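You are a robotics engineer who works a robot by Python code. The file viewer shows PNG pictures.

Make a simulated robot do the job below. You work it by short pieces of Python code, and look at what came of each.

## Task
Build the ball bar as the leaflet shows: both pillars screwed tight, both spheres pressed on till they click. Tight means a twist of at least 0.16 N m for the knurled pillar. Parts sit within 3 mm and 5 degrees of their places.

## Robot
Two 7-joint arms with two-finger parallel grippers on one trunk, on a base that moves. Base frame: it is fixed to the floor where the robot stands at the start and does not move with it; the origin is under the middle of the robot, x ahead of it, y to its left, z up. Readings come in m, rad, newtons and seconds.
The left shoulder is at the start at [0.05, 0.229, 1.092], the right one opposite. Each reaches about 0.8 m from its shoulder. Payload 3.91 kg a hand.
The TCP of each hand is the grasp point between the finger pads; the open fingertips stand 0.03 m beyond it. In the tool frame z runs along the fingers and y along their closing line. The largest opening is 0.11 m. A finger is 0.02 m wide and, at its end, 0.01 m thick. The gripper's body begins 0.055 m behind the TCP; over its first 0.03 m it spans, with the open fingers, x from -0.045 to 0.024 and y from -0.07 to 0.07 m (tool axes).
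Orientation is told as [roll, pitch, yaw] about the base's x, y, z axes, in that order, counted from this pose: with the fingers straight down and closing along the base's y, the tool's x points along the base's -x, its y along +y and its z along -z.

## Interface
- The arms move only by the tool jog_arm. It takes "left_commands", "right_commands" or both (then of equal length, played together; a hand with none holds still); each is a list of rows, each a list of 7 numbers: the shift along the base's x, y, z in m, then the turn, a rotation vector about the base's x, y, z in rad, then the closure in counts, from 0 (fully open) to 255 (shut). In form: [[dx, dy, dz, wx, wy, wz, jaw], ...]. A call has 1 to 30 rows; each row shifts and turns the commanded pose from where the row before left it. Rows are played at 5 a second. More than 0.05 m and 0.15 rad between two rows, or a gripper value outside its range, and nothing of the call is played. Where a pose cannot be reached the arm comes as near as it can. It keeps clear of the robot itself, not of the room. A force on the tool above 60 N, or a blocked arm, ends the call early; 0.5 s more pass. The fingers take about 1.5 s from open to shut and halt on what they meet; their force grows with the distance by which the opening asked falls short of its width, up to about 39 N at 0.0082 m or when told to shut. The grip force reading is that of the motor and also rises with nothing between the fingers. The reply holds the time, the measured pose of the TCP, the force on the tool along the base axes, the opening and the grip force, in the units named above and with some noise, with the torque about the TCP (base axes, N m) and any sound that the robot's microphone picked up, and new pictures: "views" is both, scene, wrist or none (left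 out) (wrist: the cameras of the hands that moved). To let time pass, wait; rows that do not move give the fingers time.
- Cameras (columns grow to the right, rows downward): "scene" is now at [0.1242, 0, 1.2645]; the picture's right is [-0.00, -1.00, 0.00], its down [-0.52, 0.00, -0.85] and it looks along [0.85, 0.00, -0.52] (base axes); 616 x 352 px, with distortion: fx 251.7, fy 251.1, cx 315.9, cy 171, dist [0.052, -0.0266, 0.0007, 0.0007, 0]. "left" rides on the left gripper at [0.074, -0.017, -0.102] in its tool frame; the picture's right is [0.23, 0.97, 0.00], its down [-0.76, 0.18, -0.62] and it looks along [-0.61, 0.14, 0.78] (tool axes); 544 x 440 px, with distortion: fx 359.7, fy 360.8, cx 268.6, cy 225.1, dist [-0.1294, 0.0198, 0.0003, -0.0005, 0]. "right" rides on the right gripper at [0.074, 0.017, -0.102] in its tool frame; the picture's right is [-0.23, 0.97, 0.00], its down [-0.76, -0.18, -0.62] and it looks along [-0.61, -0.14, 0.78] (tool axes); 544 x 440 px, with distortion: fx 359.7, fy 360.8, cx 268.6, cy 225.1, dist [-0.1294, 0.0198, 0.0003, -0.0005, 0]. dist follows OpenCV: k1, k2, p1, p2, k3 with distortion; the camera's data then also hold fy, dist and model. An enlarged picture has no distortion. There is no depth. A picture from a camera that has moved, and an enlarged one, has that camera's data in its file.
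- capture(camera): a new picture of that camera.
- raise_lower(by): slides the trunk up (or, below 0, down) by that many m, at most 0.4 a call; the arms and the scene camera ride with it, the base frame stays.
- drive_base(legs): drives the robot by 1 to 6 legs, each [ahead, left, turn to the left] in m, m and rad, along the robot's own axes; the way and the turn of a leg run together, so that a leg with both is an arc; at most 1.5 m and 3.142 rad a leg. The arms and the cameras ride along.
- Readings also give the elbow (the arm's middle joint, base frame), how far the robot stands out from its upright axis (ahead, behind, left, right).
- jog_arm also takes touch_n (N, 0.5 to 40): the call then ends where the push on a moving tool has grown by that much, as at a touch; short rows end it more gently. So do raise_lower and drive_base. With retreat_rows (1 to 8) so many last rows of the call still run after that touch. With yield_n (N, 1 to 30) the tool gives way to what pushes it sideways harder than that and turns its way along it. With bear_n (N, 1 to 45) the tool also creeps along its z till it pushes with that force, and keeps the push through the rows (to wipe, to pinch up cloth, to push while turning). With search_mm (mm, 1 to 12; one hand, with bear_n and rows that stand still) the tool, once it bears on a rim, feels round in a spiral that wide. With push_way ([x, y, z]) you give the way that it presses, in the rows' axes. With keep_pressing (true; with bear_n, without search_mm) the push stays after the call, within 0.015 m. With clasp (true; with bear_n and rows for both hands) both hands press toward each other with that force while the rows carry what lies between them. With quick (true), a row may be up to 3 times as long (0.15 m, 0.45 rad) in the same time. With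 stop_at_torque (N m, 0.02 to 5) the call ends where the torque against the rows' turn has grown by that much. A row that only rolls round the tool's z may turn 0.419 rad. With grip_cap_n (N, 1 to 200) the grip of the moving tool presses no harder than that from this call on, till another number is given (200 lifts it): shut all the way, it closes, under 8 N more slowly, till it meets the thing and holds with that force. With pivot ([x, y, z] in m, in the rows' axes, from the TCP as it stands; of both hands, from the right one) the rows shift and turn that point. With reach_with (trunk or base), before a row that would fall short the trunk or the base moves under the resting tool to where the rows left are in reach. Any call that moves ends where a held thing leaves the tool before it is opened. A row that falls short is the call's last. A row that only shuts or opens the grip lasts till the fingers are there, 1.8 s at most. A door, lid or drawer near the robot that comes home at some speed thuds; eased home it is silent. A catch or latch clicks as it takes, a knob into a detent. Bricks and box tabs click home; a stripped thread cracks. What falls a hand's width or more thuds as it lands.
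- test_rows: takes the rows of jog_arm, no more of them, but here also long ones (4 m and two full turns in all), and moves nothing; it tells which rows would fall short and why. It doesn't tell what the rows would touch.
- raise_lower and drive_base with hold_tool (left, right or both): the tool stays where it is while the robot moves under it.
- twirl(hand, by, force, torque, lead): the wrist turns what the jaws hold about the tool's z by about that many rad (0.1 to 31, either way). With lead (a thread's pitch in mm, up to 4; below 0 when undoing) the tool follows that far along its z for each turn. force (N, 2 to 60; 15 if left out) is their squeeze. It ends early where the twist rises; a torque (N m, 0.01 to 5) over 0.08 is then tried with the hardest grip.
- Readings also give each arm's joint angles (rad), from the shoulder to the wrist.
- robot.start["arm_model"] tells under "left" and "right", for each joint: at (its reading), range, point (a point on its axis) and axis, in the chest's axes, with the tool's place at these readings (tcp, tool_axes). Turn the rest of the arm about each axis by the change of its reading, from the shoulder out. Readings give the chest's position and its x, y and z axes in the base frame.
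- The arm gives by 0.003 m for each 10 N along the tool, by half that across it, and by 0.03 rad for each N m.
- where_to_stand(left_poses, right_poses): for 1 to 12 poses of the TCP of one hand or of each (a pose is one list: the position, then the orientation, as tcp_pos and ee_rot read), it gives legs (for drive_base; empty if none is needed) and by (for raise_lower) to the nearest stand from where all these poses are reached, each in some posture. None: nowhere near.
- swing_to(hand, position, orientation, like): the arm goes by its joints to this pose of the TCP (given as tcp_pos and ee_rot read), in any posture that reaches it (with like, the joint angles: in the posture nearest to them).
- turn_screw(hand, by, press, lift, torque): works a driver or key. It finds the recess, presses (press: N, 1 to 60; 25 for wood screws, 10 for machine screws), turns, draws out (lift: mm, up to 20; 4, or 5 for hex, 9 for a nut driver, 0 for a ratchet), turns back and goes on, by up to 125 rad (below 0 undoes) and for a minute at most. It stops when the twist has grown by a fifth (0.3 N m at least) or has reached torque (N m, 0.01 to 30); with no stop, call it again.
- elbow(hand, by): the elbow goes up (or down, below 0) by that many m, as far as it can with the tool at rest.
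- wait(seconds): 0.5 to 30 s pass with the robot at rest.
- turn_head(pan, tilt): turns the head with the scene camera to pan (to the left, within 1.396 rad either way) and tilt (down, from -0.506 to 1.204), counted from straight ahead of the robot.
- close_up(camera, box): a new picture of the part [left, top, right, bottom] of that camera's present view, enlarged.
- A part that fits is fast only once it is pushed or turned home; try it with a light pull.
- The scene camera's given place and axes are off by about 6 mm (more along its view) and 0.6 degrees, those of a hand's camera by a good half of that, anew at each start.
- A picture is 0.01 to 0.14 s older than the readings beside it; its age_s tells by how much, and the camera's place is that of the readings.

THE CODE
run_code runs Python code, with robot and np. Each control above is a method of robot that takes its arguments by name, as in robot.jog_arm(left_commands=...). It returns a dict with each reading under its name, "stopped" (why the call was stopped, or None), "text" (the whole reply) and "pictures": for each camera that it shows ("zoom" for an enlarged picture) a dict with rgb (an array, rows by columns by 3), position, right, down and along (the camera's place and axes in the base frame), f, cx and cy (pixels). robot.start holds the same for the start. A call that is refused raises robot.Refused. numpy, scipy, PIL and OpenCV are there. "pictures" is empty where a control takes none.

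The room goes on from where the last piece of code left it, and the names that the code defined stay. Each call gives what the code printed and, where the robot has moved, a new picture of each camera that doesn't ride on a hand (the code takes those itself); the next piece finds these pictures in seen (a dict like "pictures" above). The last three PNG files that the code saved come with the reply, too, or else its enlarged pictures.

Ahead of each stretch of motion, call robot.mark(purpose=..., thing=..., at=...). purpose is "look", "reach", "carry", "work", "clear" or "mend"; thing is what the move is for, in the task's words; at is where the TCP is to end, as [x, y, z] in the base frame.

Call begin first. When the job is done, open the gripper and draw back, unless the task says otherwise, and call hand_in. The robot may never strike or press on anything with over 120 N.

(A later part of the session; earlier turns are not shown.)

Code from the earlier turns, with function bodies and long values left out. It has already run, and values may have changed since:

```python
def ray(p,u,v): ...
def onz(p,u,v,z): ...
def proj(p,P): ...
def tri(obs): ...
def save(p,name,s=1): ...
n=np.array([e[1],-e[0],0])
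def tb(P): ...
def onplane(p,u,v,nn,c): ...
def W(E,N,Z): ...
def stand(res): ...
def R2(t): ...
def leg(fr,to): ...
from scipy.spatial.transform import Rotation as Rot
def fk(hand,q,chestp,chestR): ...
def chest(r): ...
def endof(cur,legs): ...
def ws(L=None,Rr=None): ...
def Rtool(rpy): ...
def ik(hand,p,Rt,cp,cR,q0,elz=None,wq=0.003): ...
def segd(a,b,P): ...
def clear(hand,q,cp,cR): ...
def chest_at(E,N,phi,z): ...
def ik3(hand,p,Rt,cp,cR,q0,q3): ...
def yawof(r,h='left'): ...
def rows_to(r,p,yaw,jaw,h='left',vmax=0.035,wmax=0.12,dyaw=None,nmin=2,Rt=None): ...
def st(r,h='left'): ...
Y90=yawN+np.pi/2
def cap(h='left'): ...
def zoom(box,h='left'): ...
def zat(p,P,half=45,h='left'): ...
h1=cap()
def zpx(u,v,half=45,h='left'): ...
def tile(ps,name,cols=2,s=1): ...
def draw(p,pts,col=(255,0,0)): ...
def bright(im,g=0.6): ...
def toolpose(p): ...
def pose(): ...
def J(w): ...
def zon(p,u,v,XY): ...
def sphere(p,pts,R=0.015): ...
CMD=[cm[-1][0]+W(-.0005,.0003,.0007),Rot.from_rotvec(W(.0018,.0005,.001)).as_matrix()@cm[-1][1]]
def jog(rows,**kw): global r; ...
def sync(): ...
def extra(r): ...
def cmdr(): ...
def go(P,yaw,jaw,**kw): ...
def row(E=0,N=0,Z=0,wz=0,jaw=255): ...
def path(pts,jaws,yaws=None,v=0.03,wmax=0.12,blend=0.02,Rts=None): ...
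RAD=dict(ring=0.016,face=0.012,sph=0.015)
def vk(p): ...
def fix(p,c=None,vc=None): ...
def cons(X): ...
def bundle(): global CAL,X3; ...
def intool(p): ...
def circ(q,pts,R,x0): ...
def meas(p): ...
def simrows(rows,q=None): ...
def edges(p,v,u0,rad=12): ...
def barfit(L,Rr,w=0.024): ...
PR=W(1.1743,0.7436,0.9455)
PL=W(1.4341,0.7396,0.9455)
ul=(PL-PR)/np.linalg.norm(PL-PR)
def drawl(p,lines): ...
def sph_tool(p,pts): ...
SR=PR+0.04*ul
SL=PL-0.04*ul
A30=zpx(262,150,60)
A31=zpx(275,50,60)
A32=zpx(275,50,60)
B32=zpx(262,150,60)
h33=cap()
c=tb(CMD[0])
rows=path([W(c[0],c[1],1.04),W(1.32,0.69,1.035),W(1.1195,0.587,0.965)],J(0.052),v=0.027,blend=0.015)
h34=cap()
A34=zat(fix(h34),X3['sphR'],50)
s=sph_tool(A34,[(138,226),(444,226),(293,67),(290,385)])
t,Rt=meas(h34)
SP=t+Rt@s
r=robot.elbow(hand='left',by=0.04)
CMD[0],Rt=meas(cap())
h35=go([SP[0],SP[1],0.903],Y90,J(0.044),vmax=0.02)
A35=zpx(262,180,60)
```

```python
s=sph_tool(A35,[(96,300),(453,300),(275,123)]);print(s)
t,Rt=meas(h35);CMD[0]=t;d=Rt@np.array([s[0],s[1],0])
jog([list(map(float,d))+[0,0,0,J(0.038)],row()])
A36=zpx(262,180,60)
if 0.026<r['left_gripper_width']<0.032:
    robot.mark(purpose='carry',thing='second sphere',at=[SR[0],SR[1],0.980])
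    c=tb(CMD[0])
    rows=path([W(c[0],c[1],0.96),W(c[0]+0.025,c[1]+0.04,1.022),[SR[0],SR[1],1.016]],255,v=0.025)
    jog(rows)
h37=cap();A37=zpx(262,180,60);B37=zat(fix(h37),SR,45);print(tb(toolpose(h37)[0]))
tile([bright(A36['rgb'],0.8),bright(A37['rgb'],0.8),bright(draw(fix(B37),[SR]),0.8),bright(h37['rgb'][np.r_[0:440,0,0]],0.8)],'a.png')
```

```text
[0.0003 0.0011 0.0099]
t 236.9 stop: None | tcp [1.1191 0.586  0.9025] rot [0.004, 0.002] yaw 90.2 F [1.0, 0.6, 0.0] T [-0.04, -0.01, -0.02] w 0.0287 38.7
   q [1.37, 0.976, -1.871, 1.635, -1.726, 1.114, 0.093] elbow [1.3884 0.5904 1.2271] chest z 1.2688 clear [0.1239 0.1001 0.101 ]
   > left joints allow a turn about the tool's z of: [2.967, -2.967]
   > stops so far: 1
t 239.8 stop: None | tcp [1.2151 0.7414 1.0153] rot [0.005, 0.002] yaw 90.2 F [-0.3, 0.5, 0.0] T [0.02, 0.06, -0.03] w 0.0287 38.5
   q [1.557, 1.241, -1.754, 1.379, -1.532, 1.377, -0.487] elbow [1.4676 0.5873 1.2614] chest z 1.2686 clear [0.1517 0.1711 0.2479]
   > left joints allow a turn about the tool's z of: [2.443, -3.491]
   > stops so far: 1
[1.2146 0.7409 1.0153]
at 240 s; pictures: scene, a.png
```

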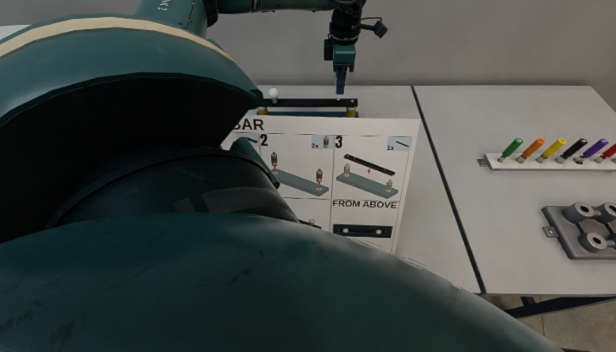

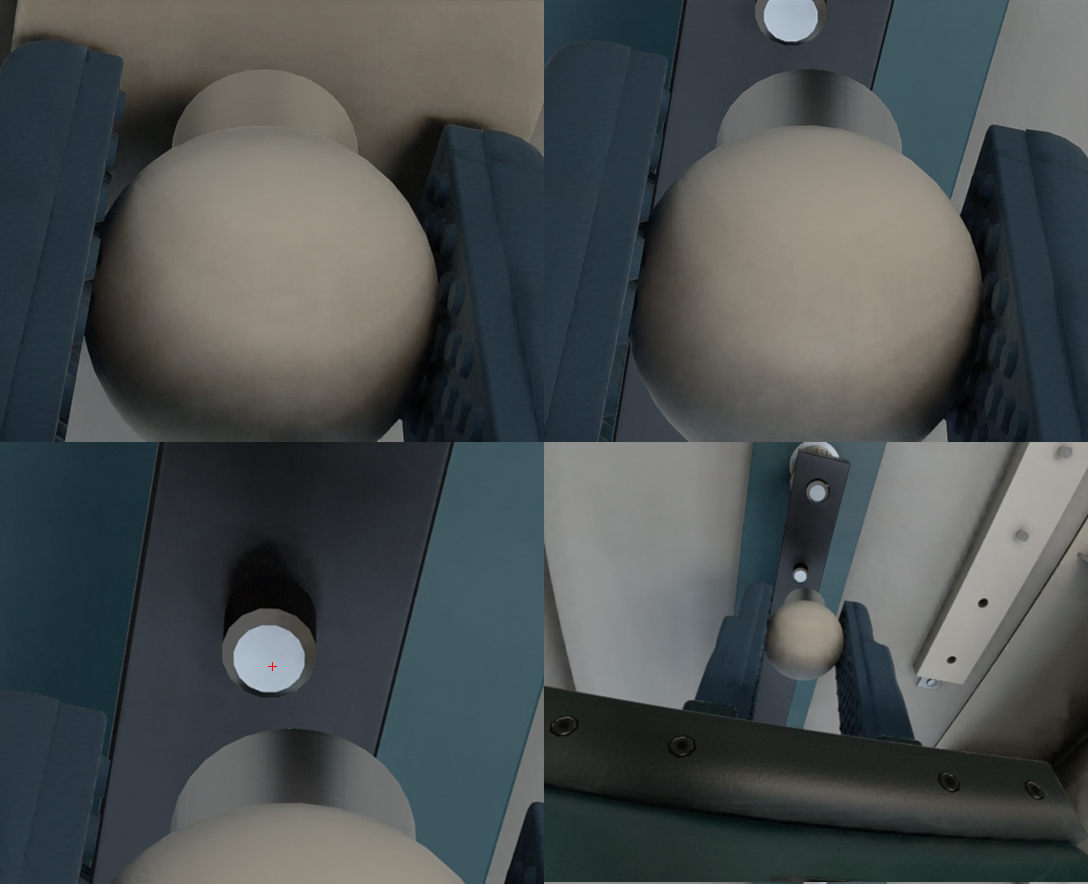

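```python
col=circ(intool(A37),[(717-544,144),(901-544,146),(809-544,69)],0.009,[0,0,.04]);s=sph_tool(A37,[(628-544,302),(984-544,302),(806-544,125)]);print('collar',col,s)
t,Rt=toolpose(h37);stud=onz(fix(B37),269,658.5-442,0.9512);print(tb(stud),Rt.T@(stud-t),circ(intool(B37),[(233,216),(305,216),(269,182.5),(269,250.5)],0.003,[0,0,.06]))
d=tb(stud-(t+Rt@col));print(d)
jog([row(d[0]/2,d[1]/2,-0.0055)]*2+[row(Z=-0.0055)]*2+[row(Z=-0.0015)]*14,touch_n=8)
h38=cap();A38=zpx(262,150,60);print(tb(toolpose(h38)[0]));tile([bright(A38['rgb'],0.6)],'a.png',cols=1)
```

```text
collar [-0.0007  0.0001  0.0369] [-0.0003  0.0001  0.0102]
[1.2138 0.7434 0.9512] [ 0.0007 -0.0027  0.0641] [ 0.0736 -0.0115 -0.1026]
[-0.0015  0.0027 -0.0272]
t 244.2 stop: stopped in row 18 (left hand): the force on the tool changed by as much as was asked; the commanded pose now lies on the row's line, as far along as the tool got | tcp [1.2132 0.7425 0.9791] rot [0.004, 0.002] yaw 90.2 F [0.4, 0.2, 0.3] T [-0.04, 0.01, 0.04] w 0.0287 39.2
   q [1.515, 1.206, -1.82, 1.335, -1.515, 1.272, -0.499] elbow [1.453  0.587  1.2542] chest z 1.2684 clear [0.1466 0.1661 0.2494]
   > left joints allow a turn about the tool's z of: [2.443, -3.491]
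   > heard: snap
   > stops so far: 1
   > stopped in row 18 (left hand): the force on the tool changed by as much as was asked; the commanded pose now lies on the row's line, as far along as the tool got
[1.2138 0.7411 0.9779]
at 244 s; pictures: scene, a.png
```

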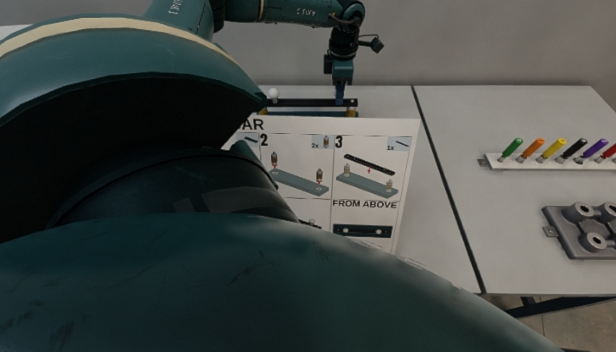

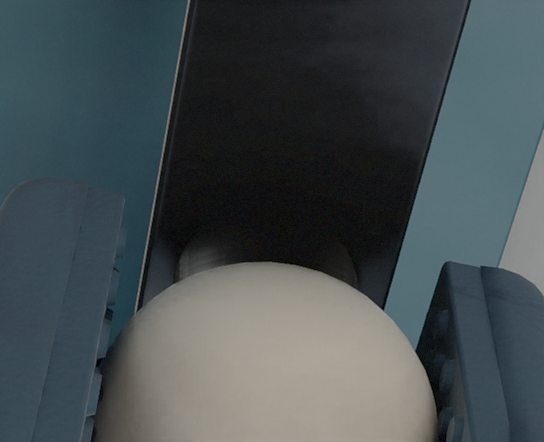

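```python
robot.mark(purpose='work',thing='second sphere',at=[SR[0],SR[1],0.979])
jog([row(Z=-0.0015)]*2+[row()]*2)
jog([row(Z=0.0019)]*3+[row()]*2)
A39=zpx(262,150,60)
sc=robot.capture(camera='scene')['pictures']['scene'];S39=zat(sc,PR,30,'scene');save(S39,'b.png',1.5)
tile([bright(p['rgb'],0.6) for p in (A38,A39)],'a.png')
```

```text
t 245.0 stop: None | tcp [1.2131 0.7426 0.9791] rot [0.004, 0.002] yaw 90.2 F [-0.4, 3.0, 5.4] T [0.04, -0.01, 0.02] w 0.0287 39.0
   q [1.511, 1.204, -1.82, 1.326, -1.511, 1.272, -0.504] elbow [1.4545 0.5906 1.2562] chest z 1.2685 clear [0.1466 0.166  0.2508]
   > left_mean force: [0.64, 3.04, 5.98]
   > left joints allow a turn about the tool's z of: [2.443, -3.491]
   > stops so far: 1
t 246.1 stop: None | tcp [1.2132 0.7426 0.9794] rot [0.004, 0.002] yaw 90.2 F [0.9, 0.9, -2.2] T [0.01, 0.03, 0.04] w 0.0287 39.2
   q [1.513, 1.208, -1.819, 1.335, -1.515, 1.274, -0.499] elbow [1.4567 0.587  1.2555] chest z 1.2681 clear [0.146  0.1659 0.2502]
   > left_mean force: [0.38, 0.86, -1.9]
   > left joints allow a turn about the tool's z of: [2.443, -3.491]
   > stops so far: 1
at 246 s; pictures: scene, b.png, a.png
```

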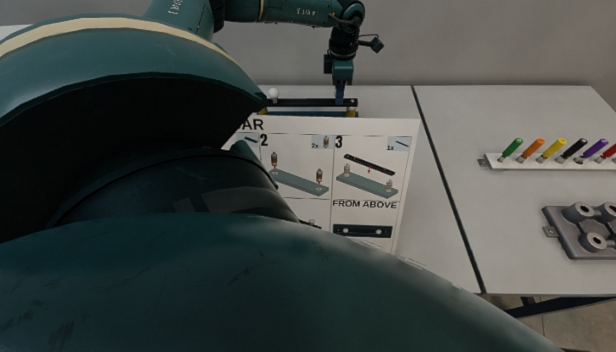

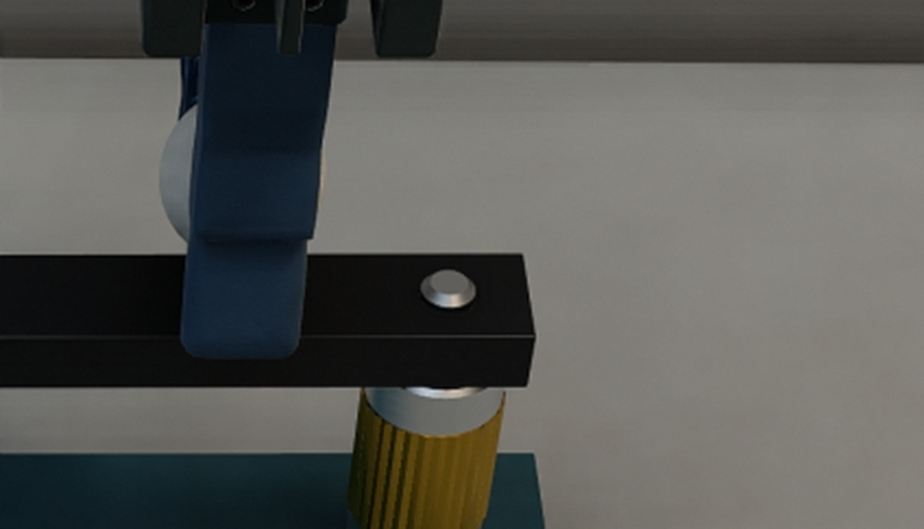

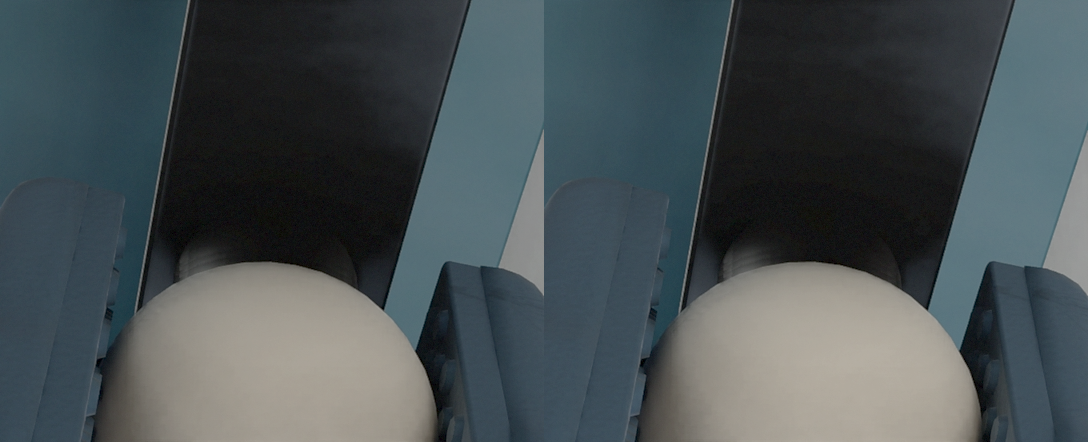

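```python
robot.mark(purpose='clear',thing='ball bar',at=list(W(1.18,0.64,1.21)))
jog([row(Z=-0.0018),row(jaw=J(0.06))])
c=tb(CMD[0])
jog(path([W(c[0],c[1],1.06),W(1.18,0.64,1.21)],0,v=0.03))
h40=cap();q=fix(h40)
Z=[zat(q,P,45) for P in (PR+0.02*ul,PL-0.015*ul)]
sc=robot.capture(camera='scene')['pictures']['scene'];S40=zat(sc,(PR+PL)/2,65,'scene');save(S40,'b.png',2)
tile([bright(p['rgb'],0.7) for p in Z],'a.png',s=1.4);save(h40,'c.png',2)
```

```text
t 247.0 stop: None | tcp [1.2126 0.7442 0.979 ] rot [0.004, 0.002] yaw 90.2 F [0.3, 0.0, -0.1] T [-0.03, 0.0, -0.02] w 0.0603 0.0
   q [1.51, 1.201, -1.819, 1.325, -1.511, 1.271, -0.503] elbow [1.4529 0.5898 1.2546] chest z 1.2681 clear [0.1458 0.1656 0.2512]
   > left joints allow a turn about the tool's z of: [2.443, -3.491]
   > stops so far: 1
t 249.7 stop: None | tcp [1.1798 0.6416 1.2087] rot [-0.001, -0.002] yaw 89.6 F [1.3, 0.2, -0.2] T [-0.01, -0.02, 0.0] w 0.1102 0.2
   q [1.937, 1.208, -1.618, 1.679, -1.408, 1.85, -0.138] elbow [1.4614 0.5838 1.3131] chest z 1.2678 clear [0.1857 0.2153 0.1778]
   > left joints allow a turn about the tool's z of: [2.793, -3.142]
   > stops so far: 1
at 250 s; pictures: scene, b.png, a.png, c.png
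```

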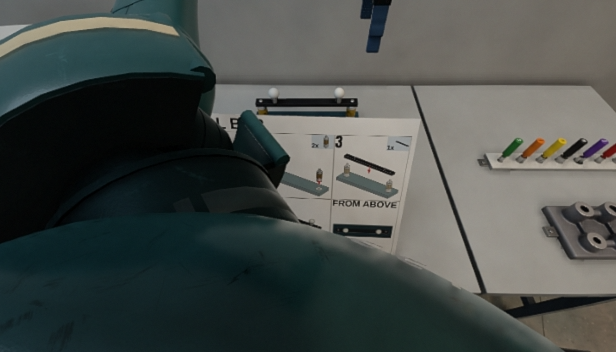

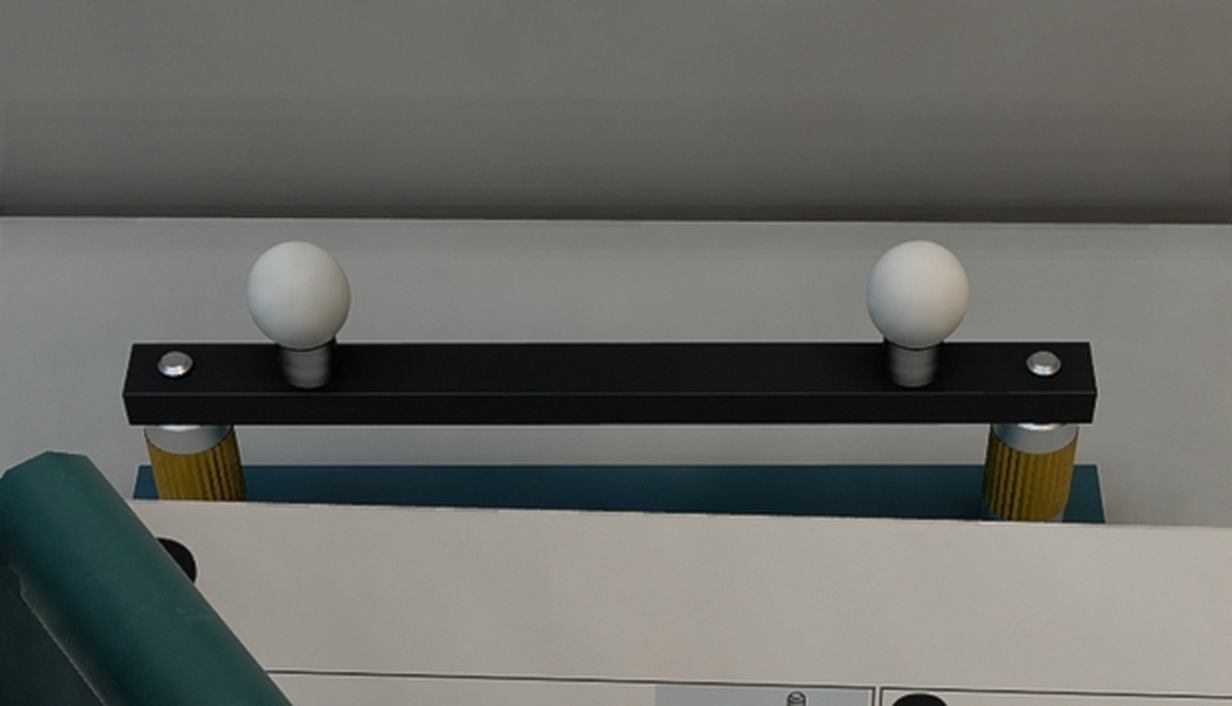

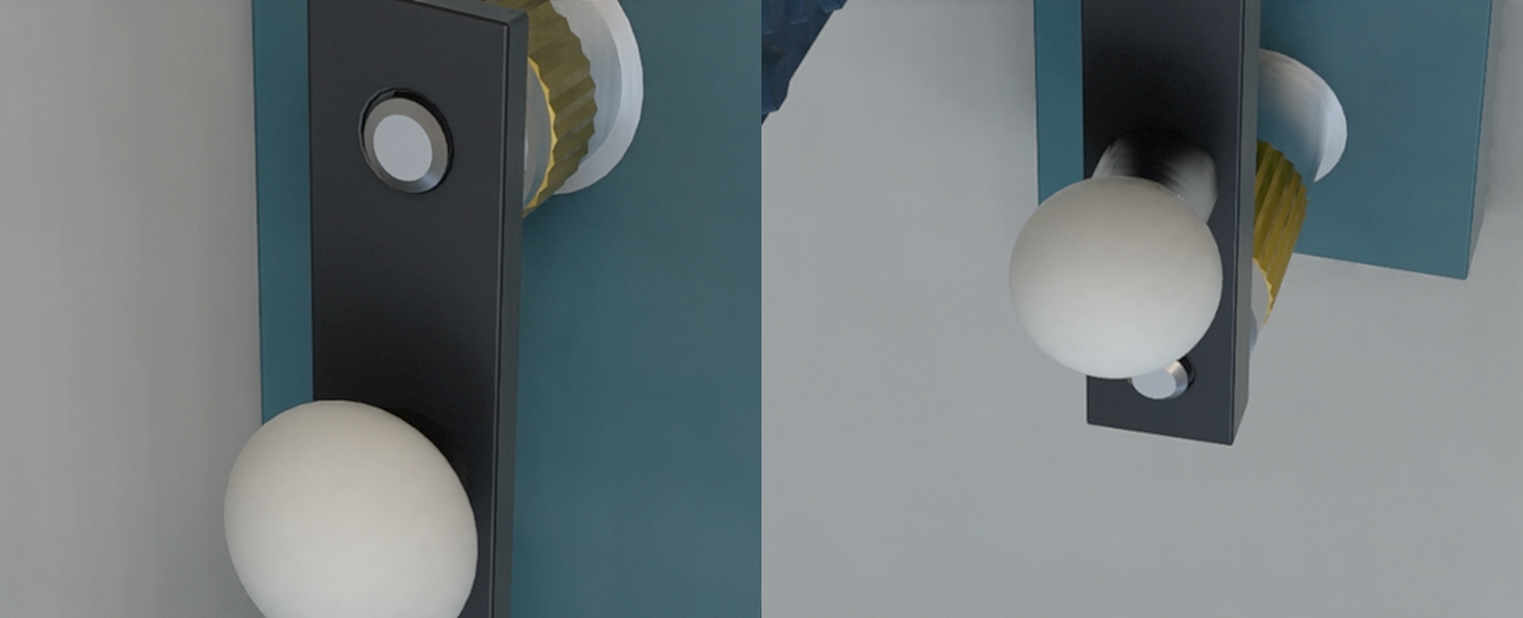

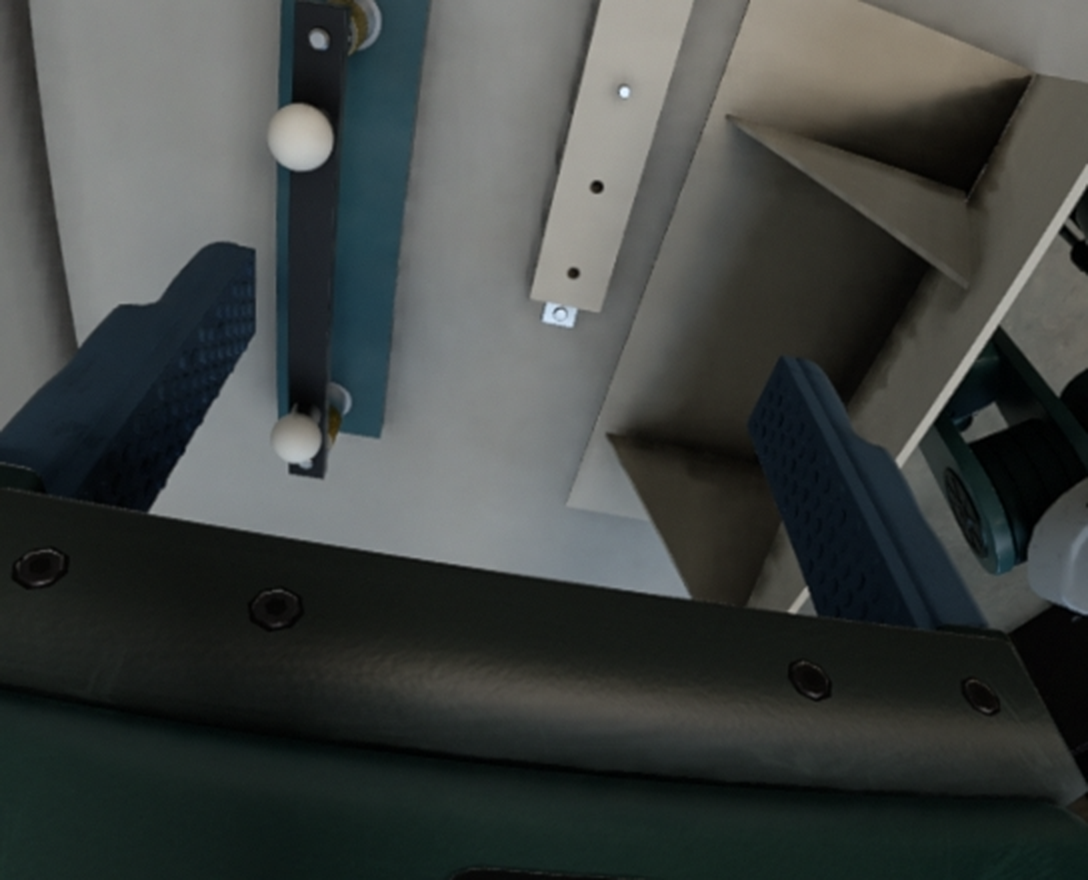

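```python
k=1.4
a=sphere(Z[0],[(224/k,512/k),(477/k,545/k),(334/k,400/k)],RAD['sph']);b=sphere(Z[1],[(1009/k-544,276/k),(1222/k-544,276/k),(1116/k-544,177/k),(1116/k-544,378/k)],RAD['sph'])
print(tb(a),tb(b),np.linalg.norm(a-b),tb(SR),tb(SL))
for (u,v),P in (((298,295),SL),((918,294),SR)): print('sphere z',onplane(S40,u/2,v/2,n,P@n)[2])
for (u,v),P in (((174,359),PL),((1043,358),PR)): print('pin z',onplane(S40,u/2,v/2,n,P@n)[2])
for (u,v),P in (((172,393),PL),((1046,393),PR)): print('bar top z',onplane(S40,u/2,v/2,n,P@n-0.012)[2])
print('leaflet',tb(onz(fix(h1),720/2,225/2,0.853)),tb(onz(fix(h40),728/2,117/2,0.853)))
```

```text
[1.2137 0.742  0.9696] [1.3943 0.7394 0.9684] 0.1806347823275319 [1.2143 0.743  0.9515] [1.3941 0.7402 0.9515]
sphere z 0.9660710655308866
sphere z 0.9646198747906035
pin z 0.9436190007444778
pin z 0.9412489831637223
bar top z 0.940842053095947
bar top z 0.9380281461873774
leaflet [1.1815 0.5178 0.853 ] [1.1821 0.5165 0.853 ]
at 250 s; pictures: none, as the robot has not moved
```

Request:
hand_in()

```text
Handed in.
```

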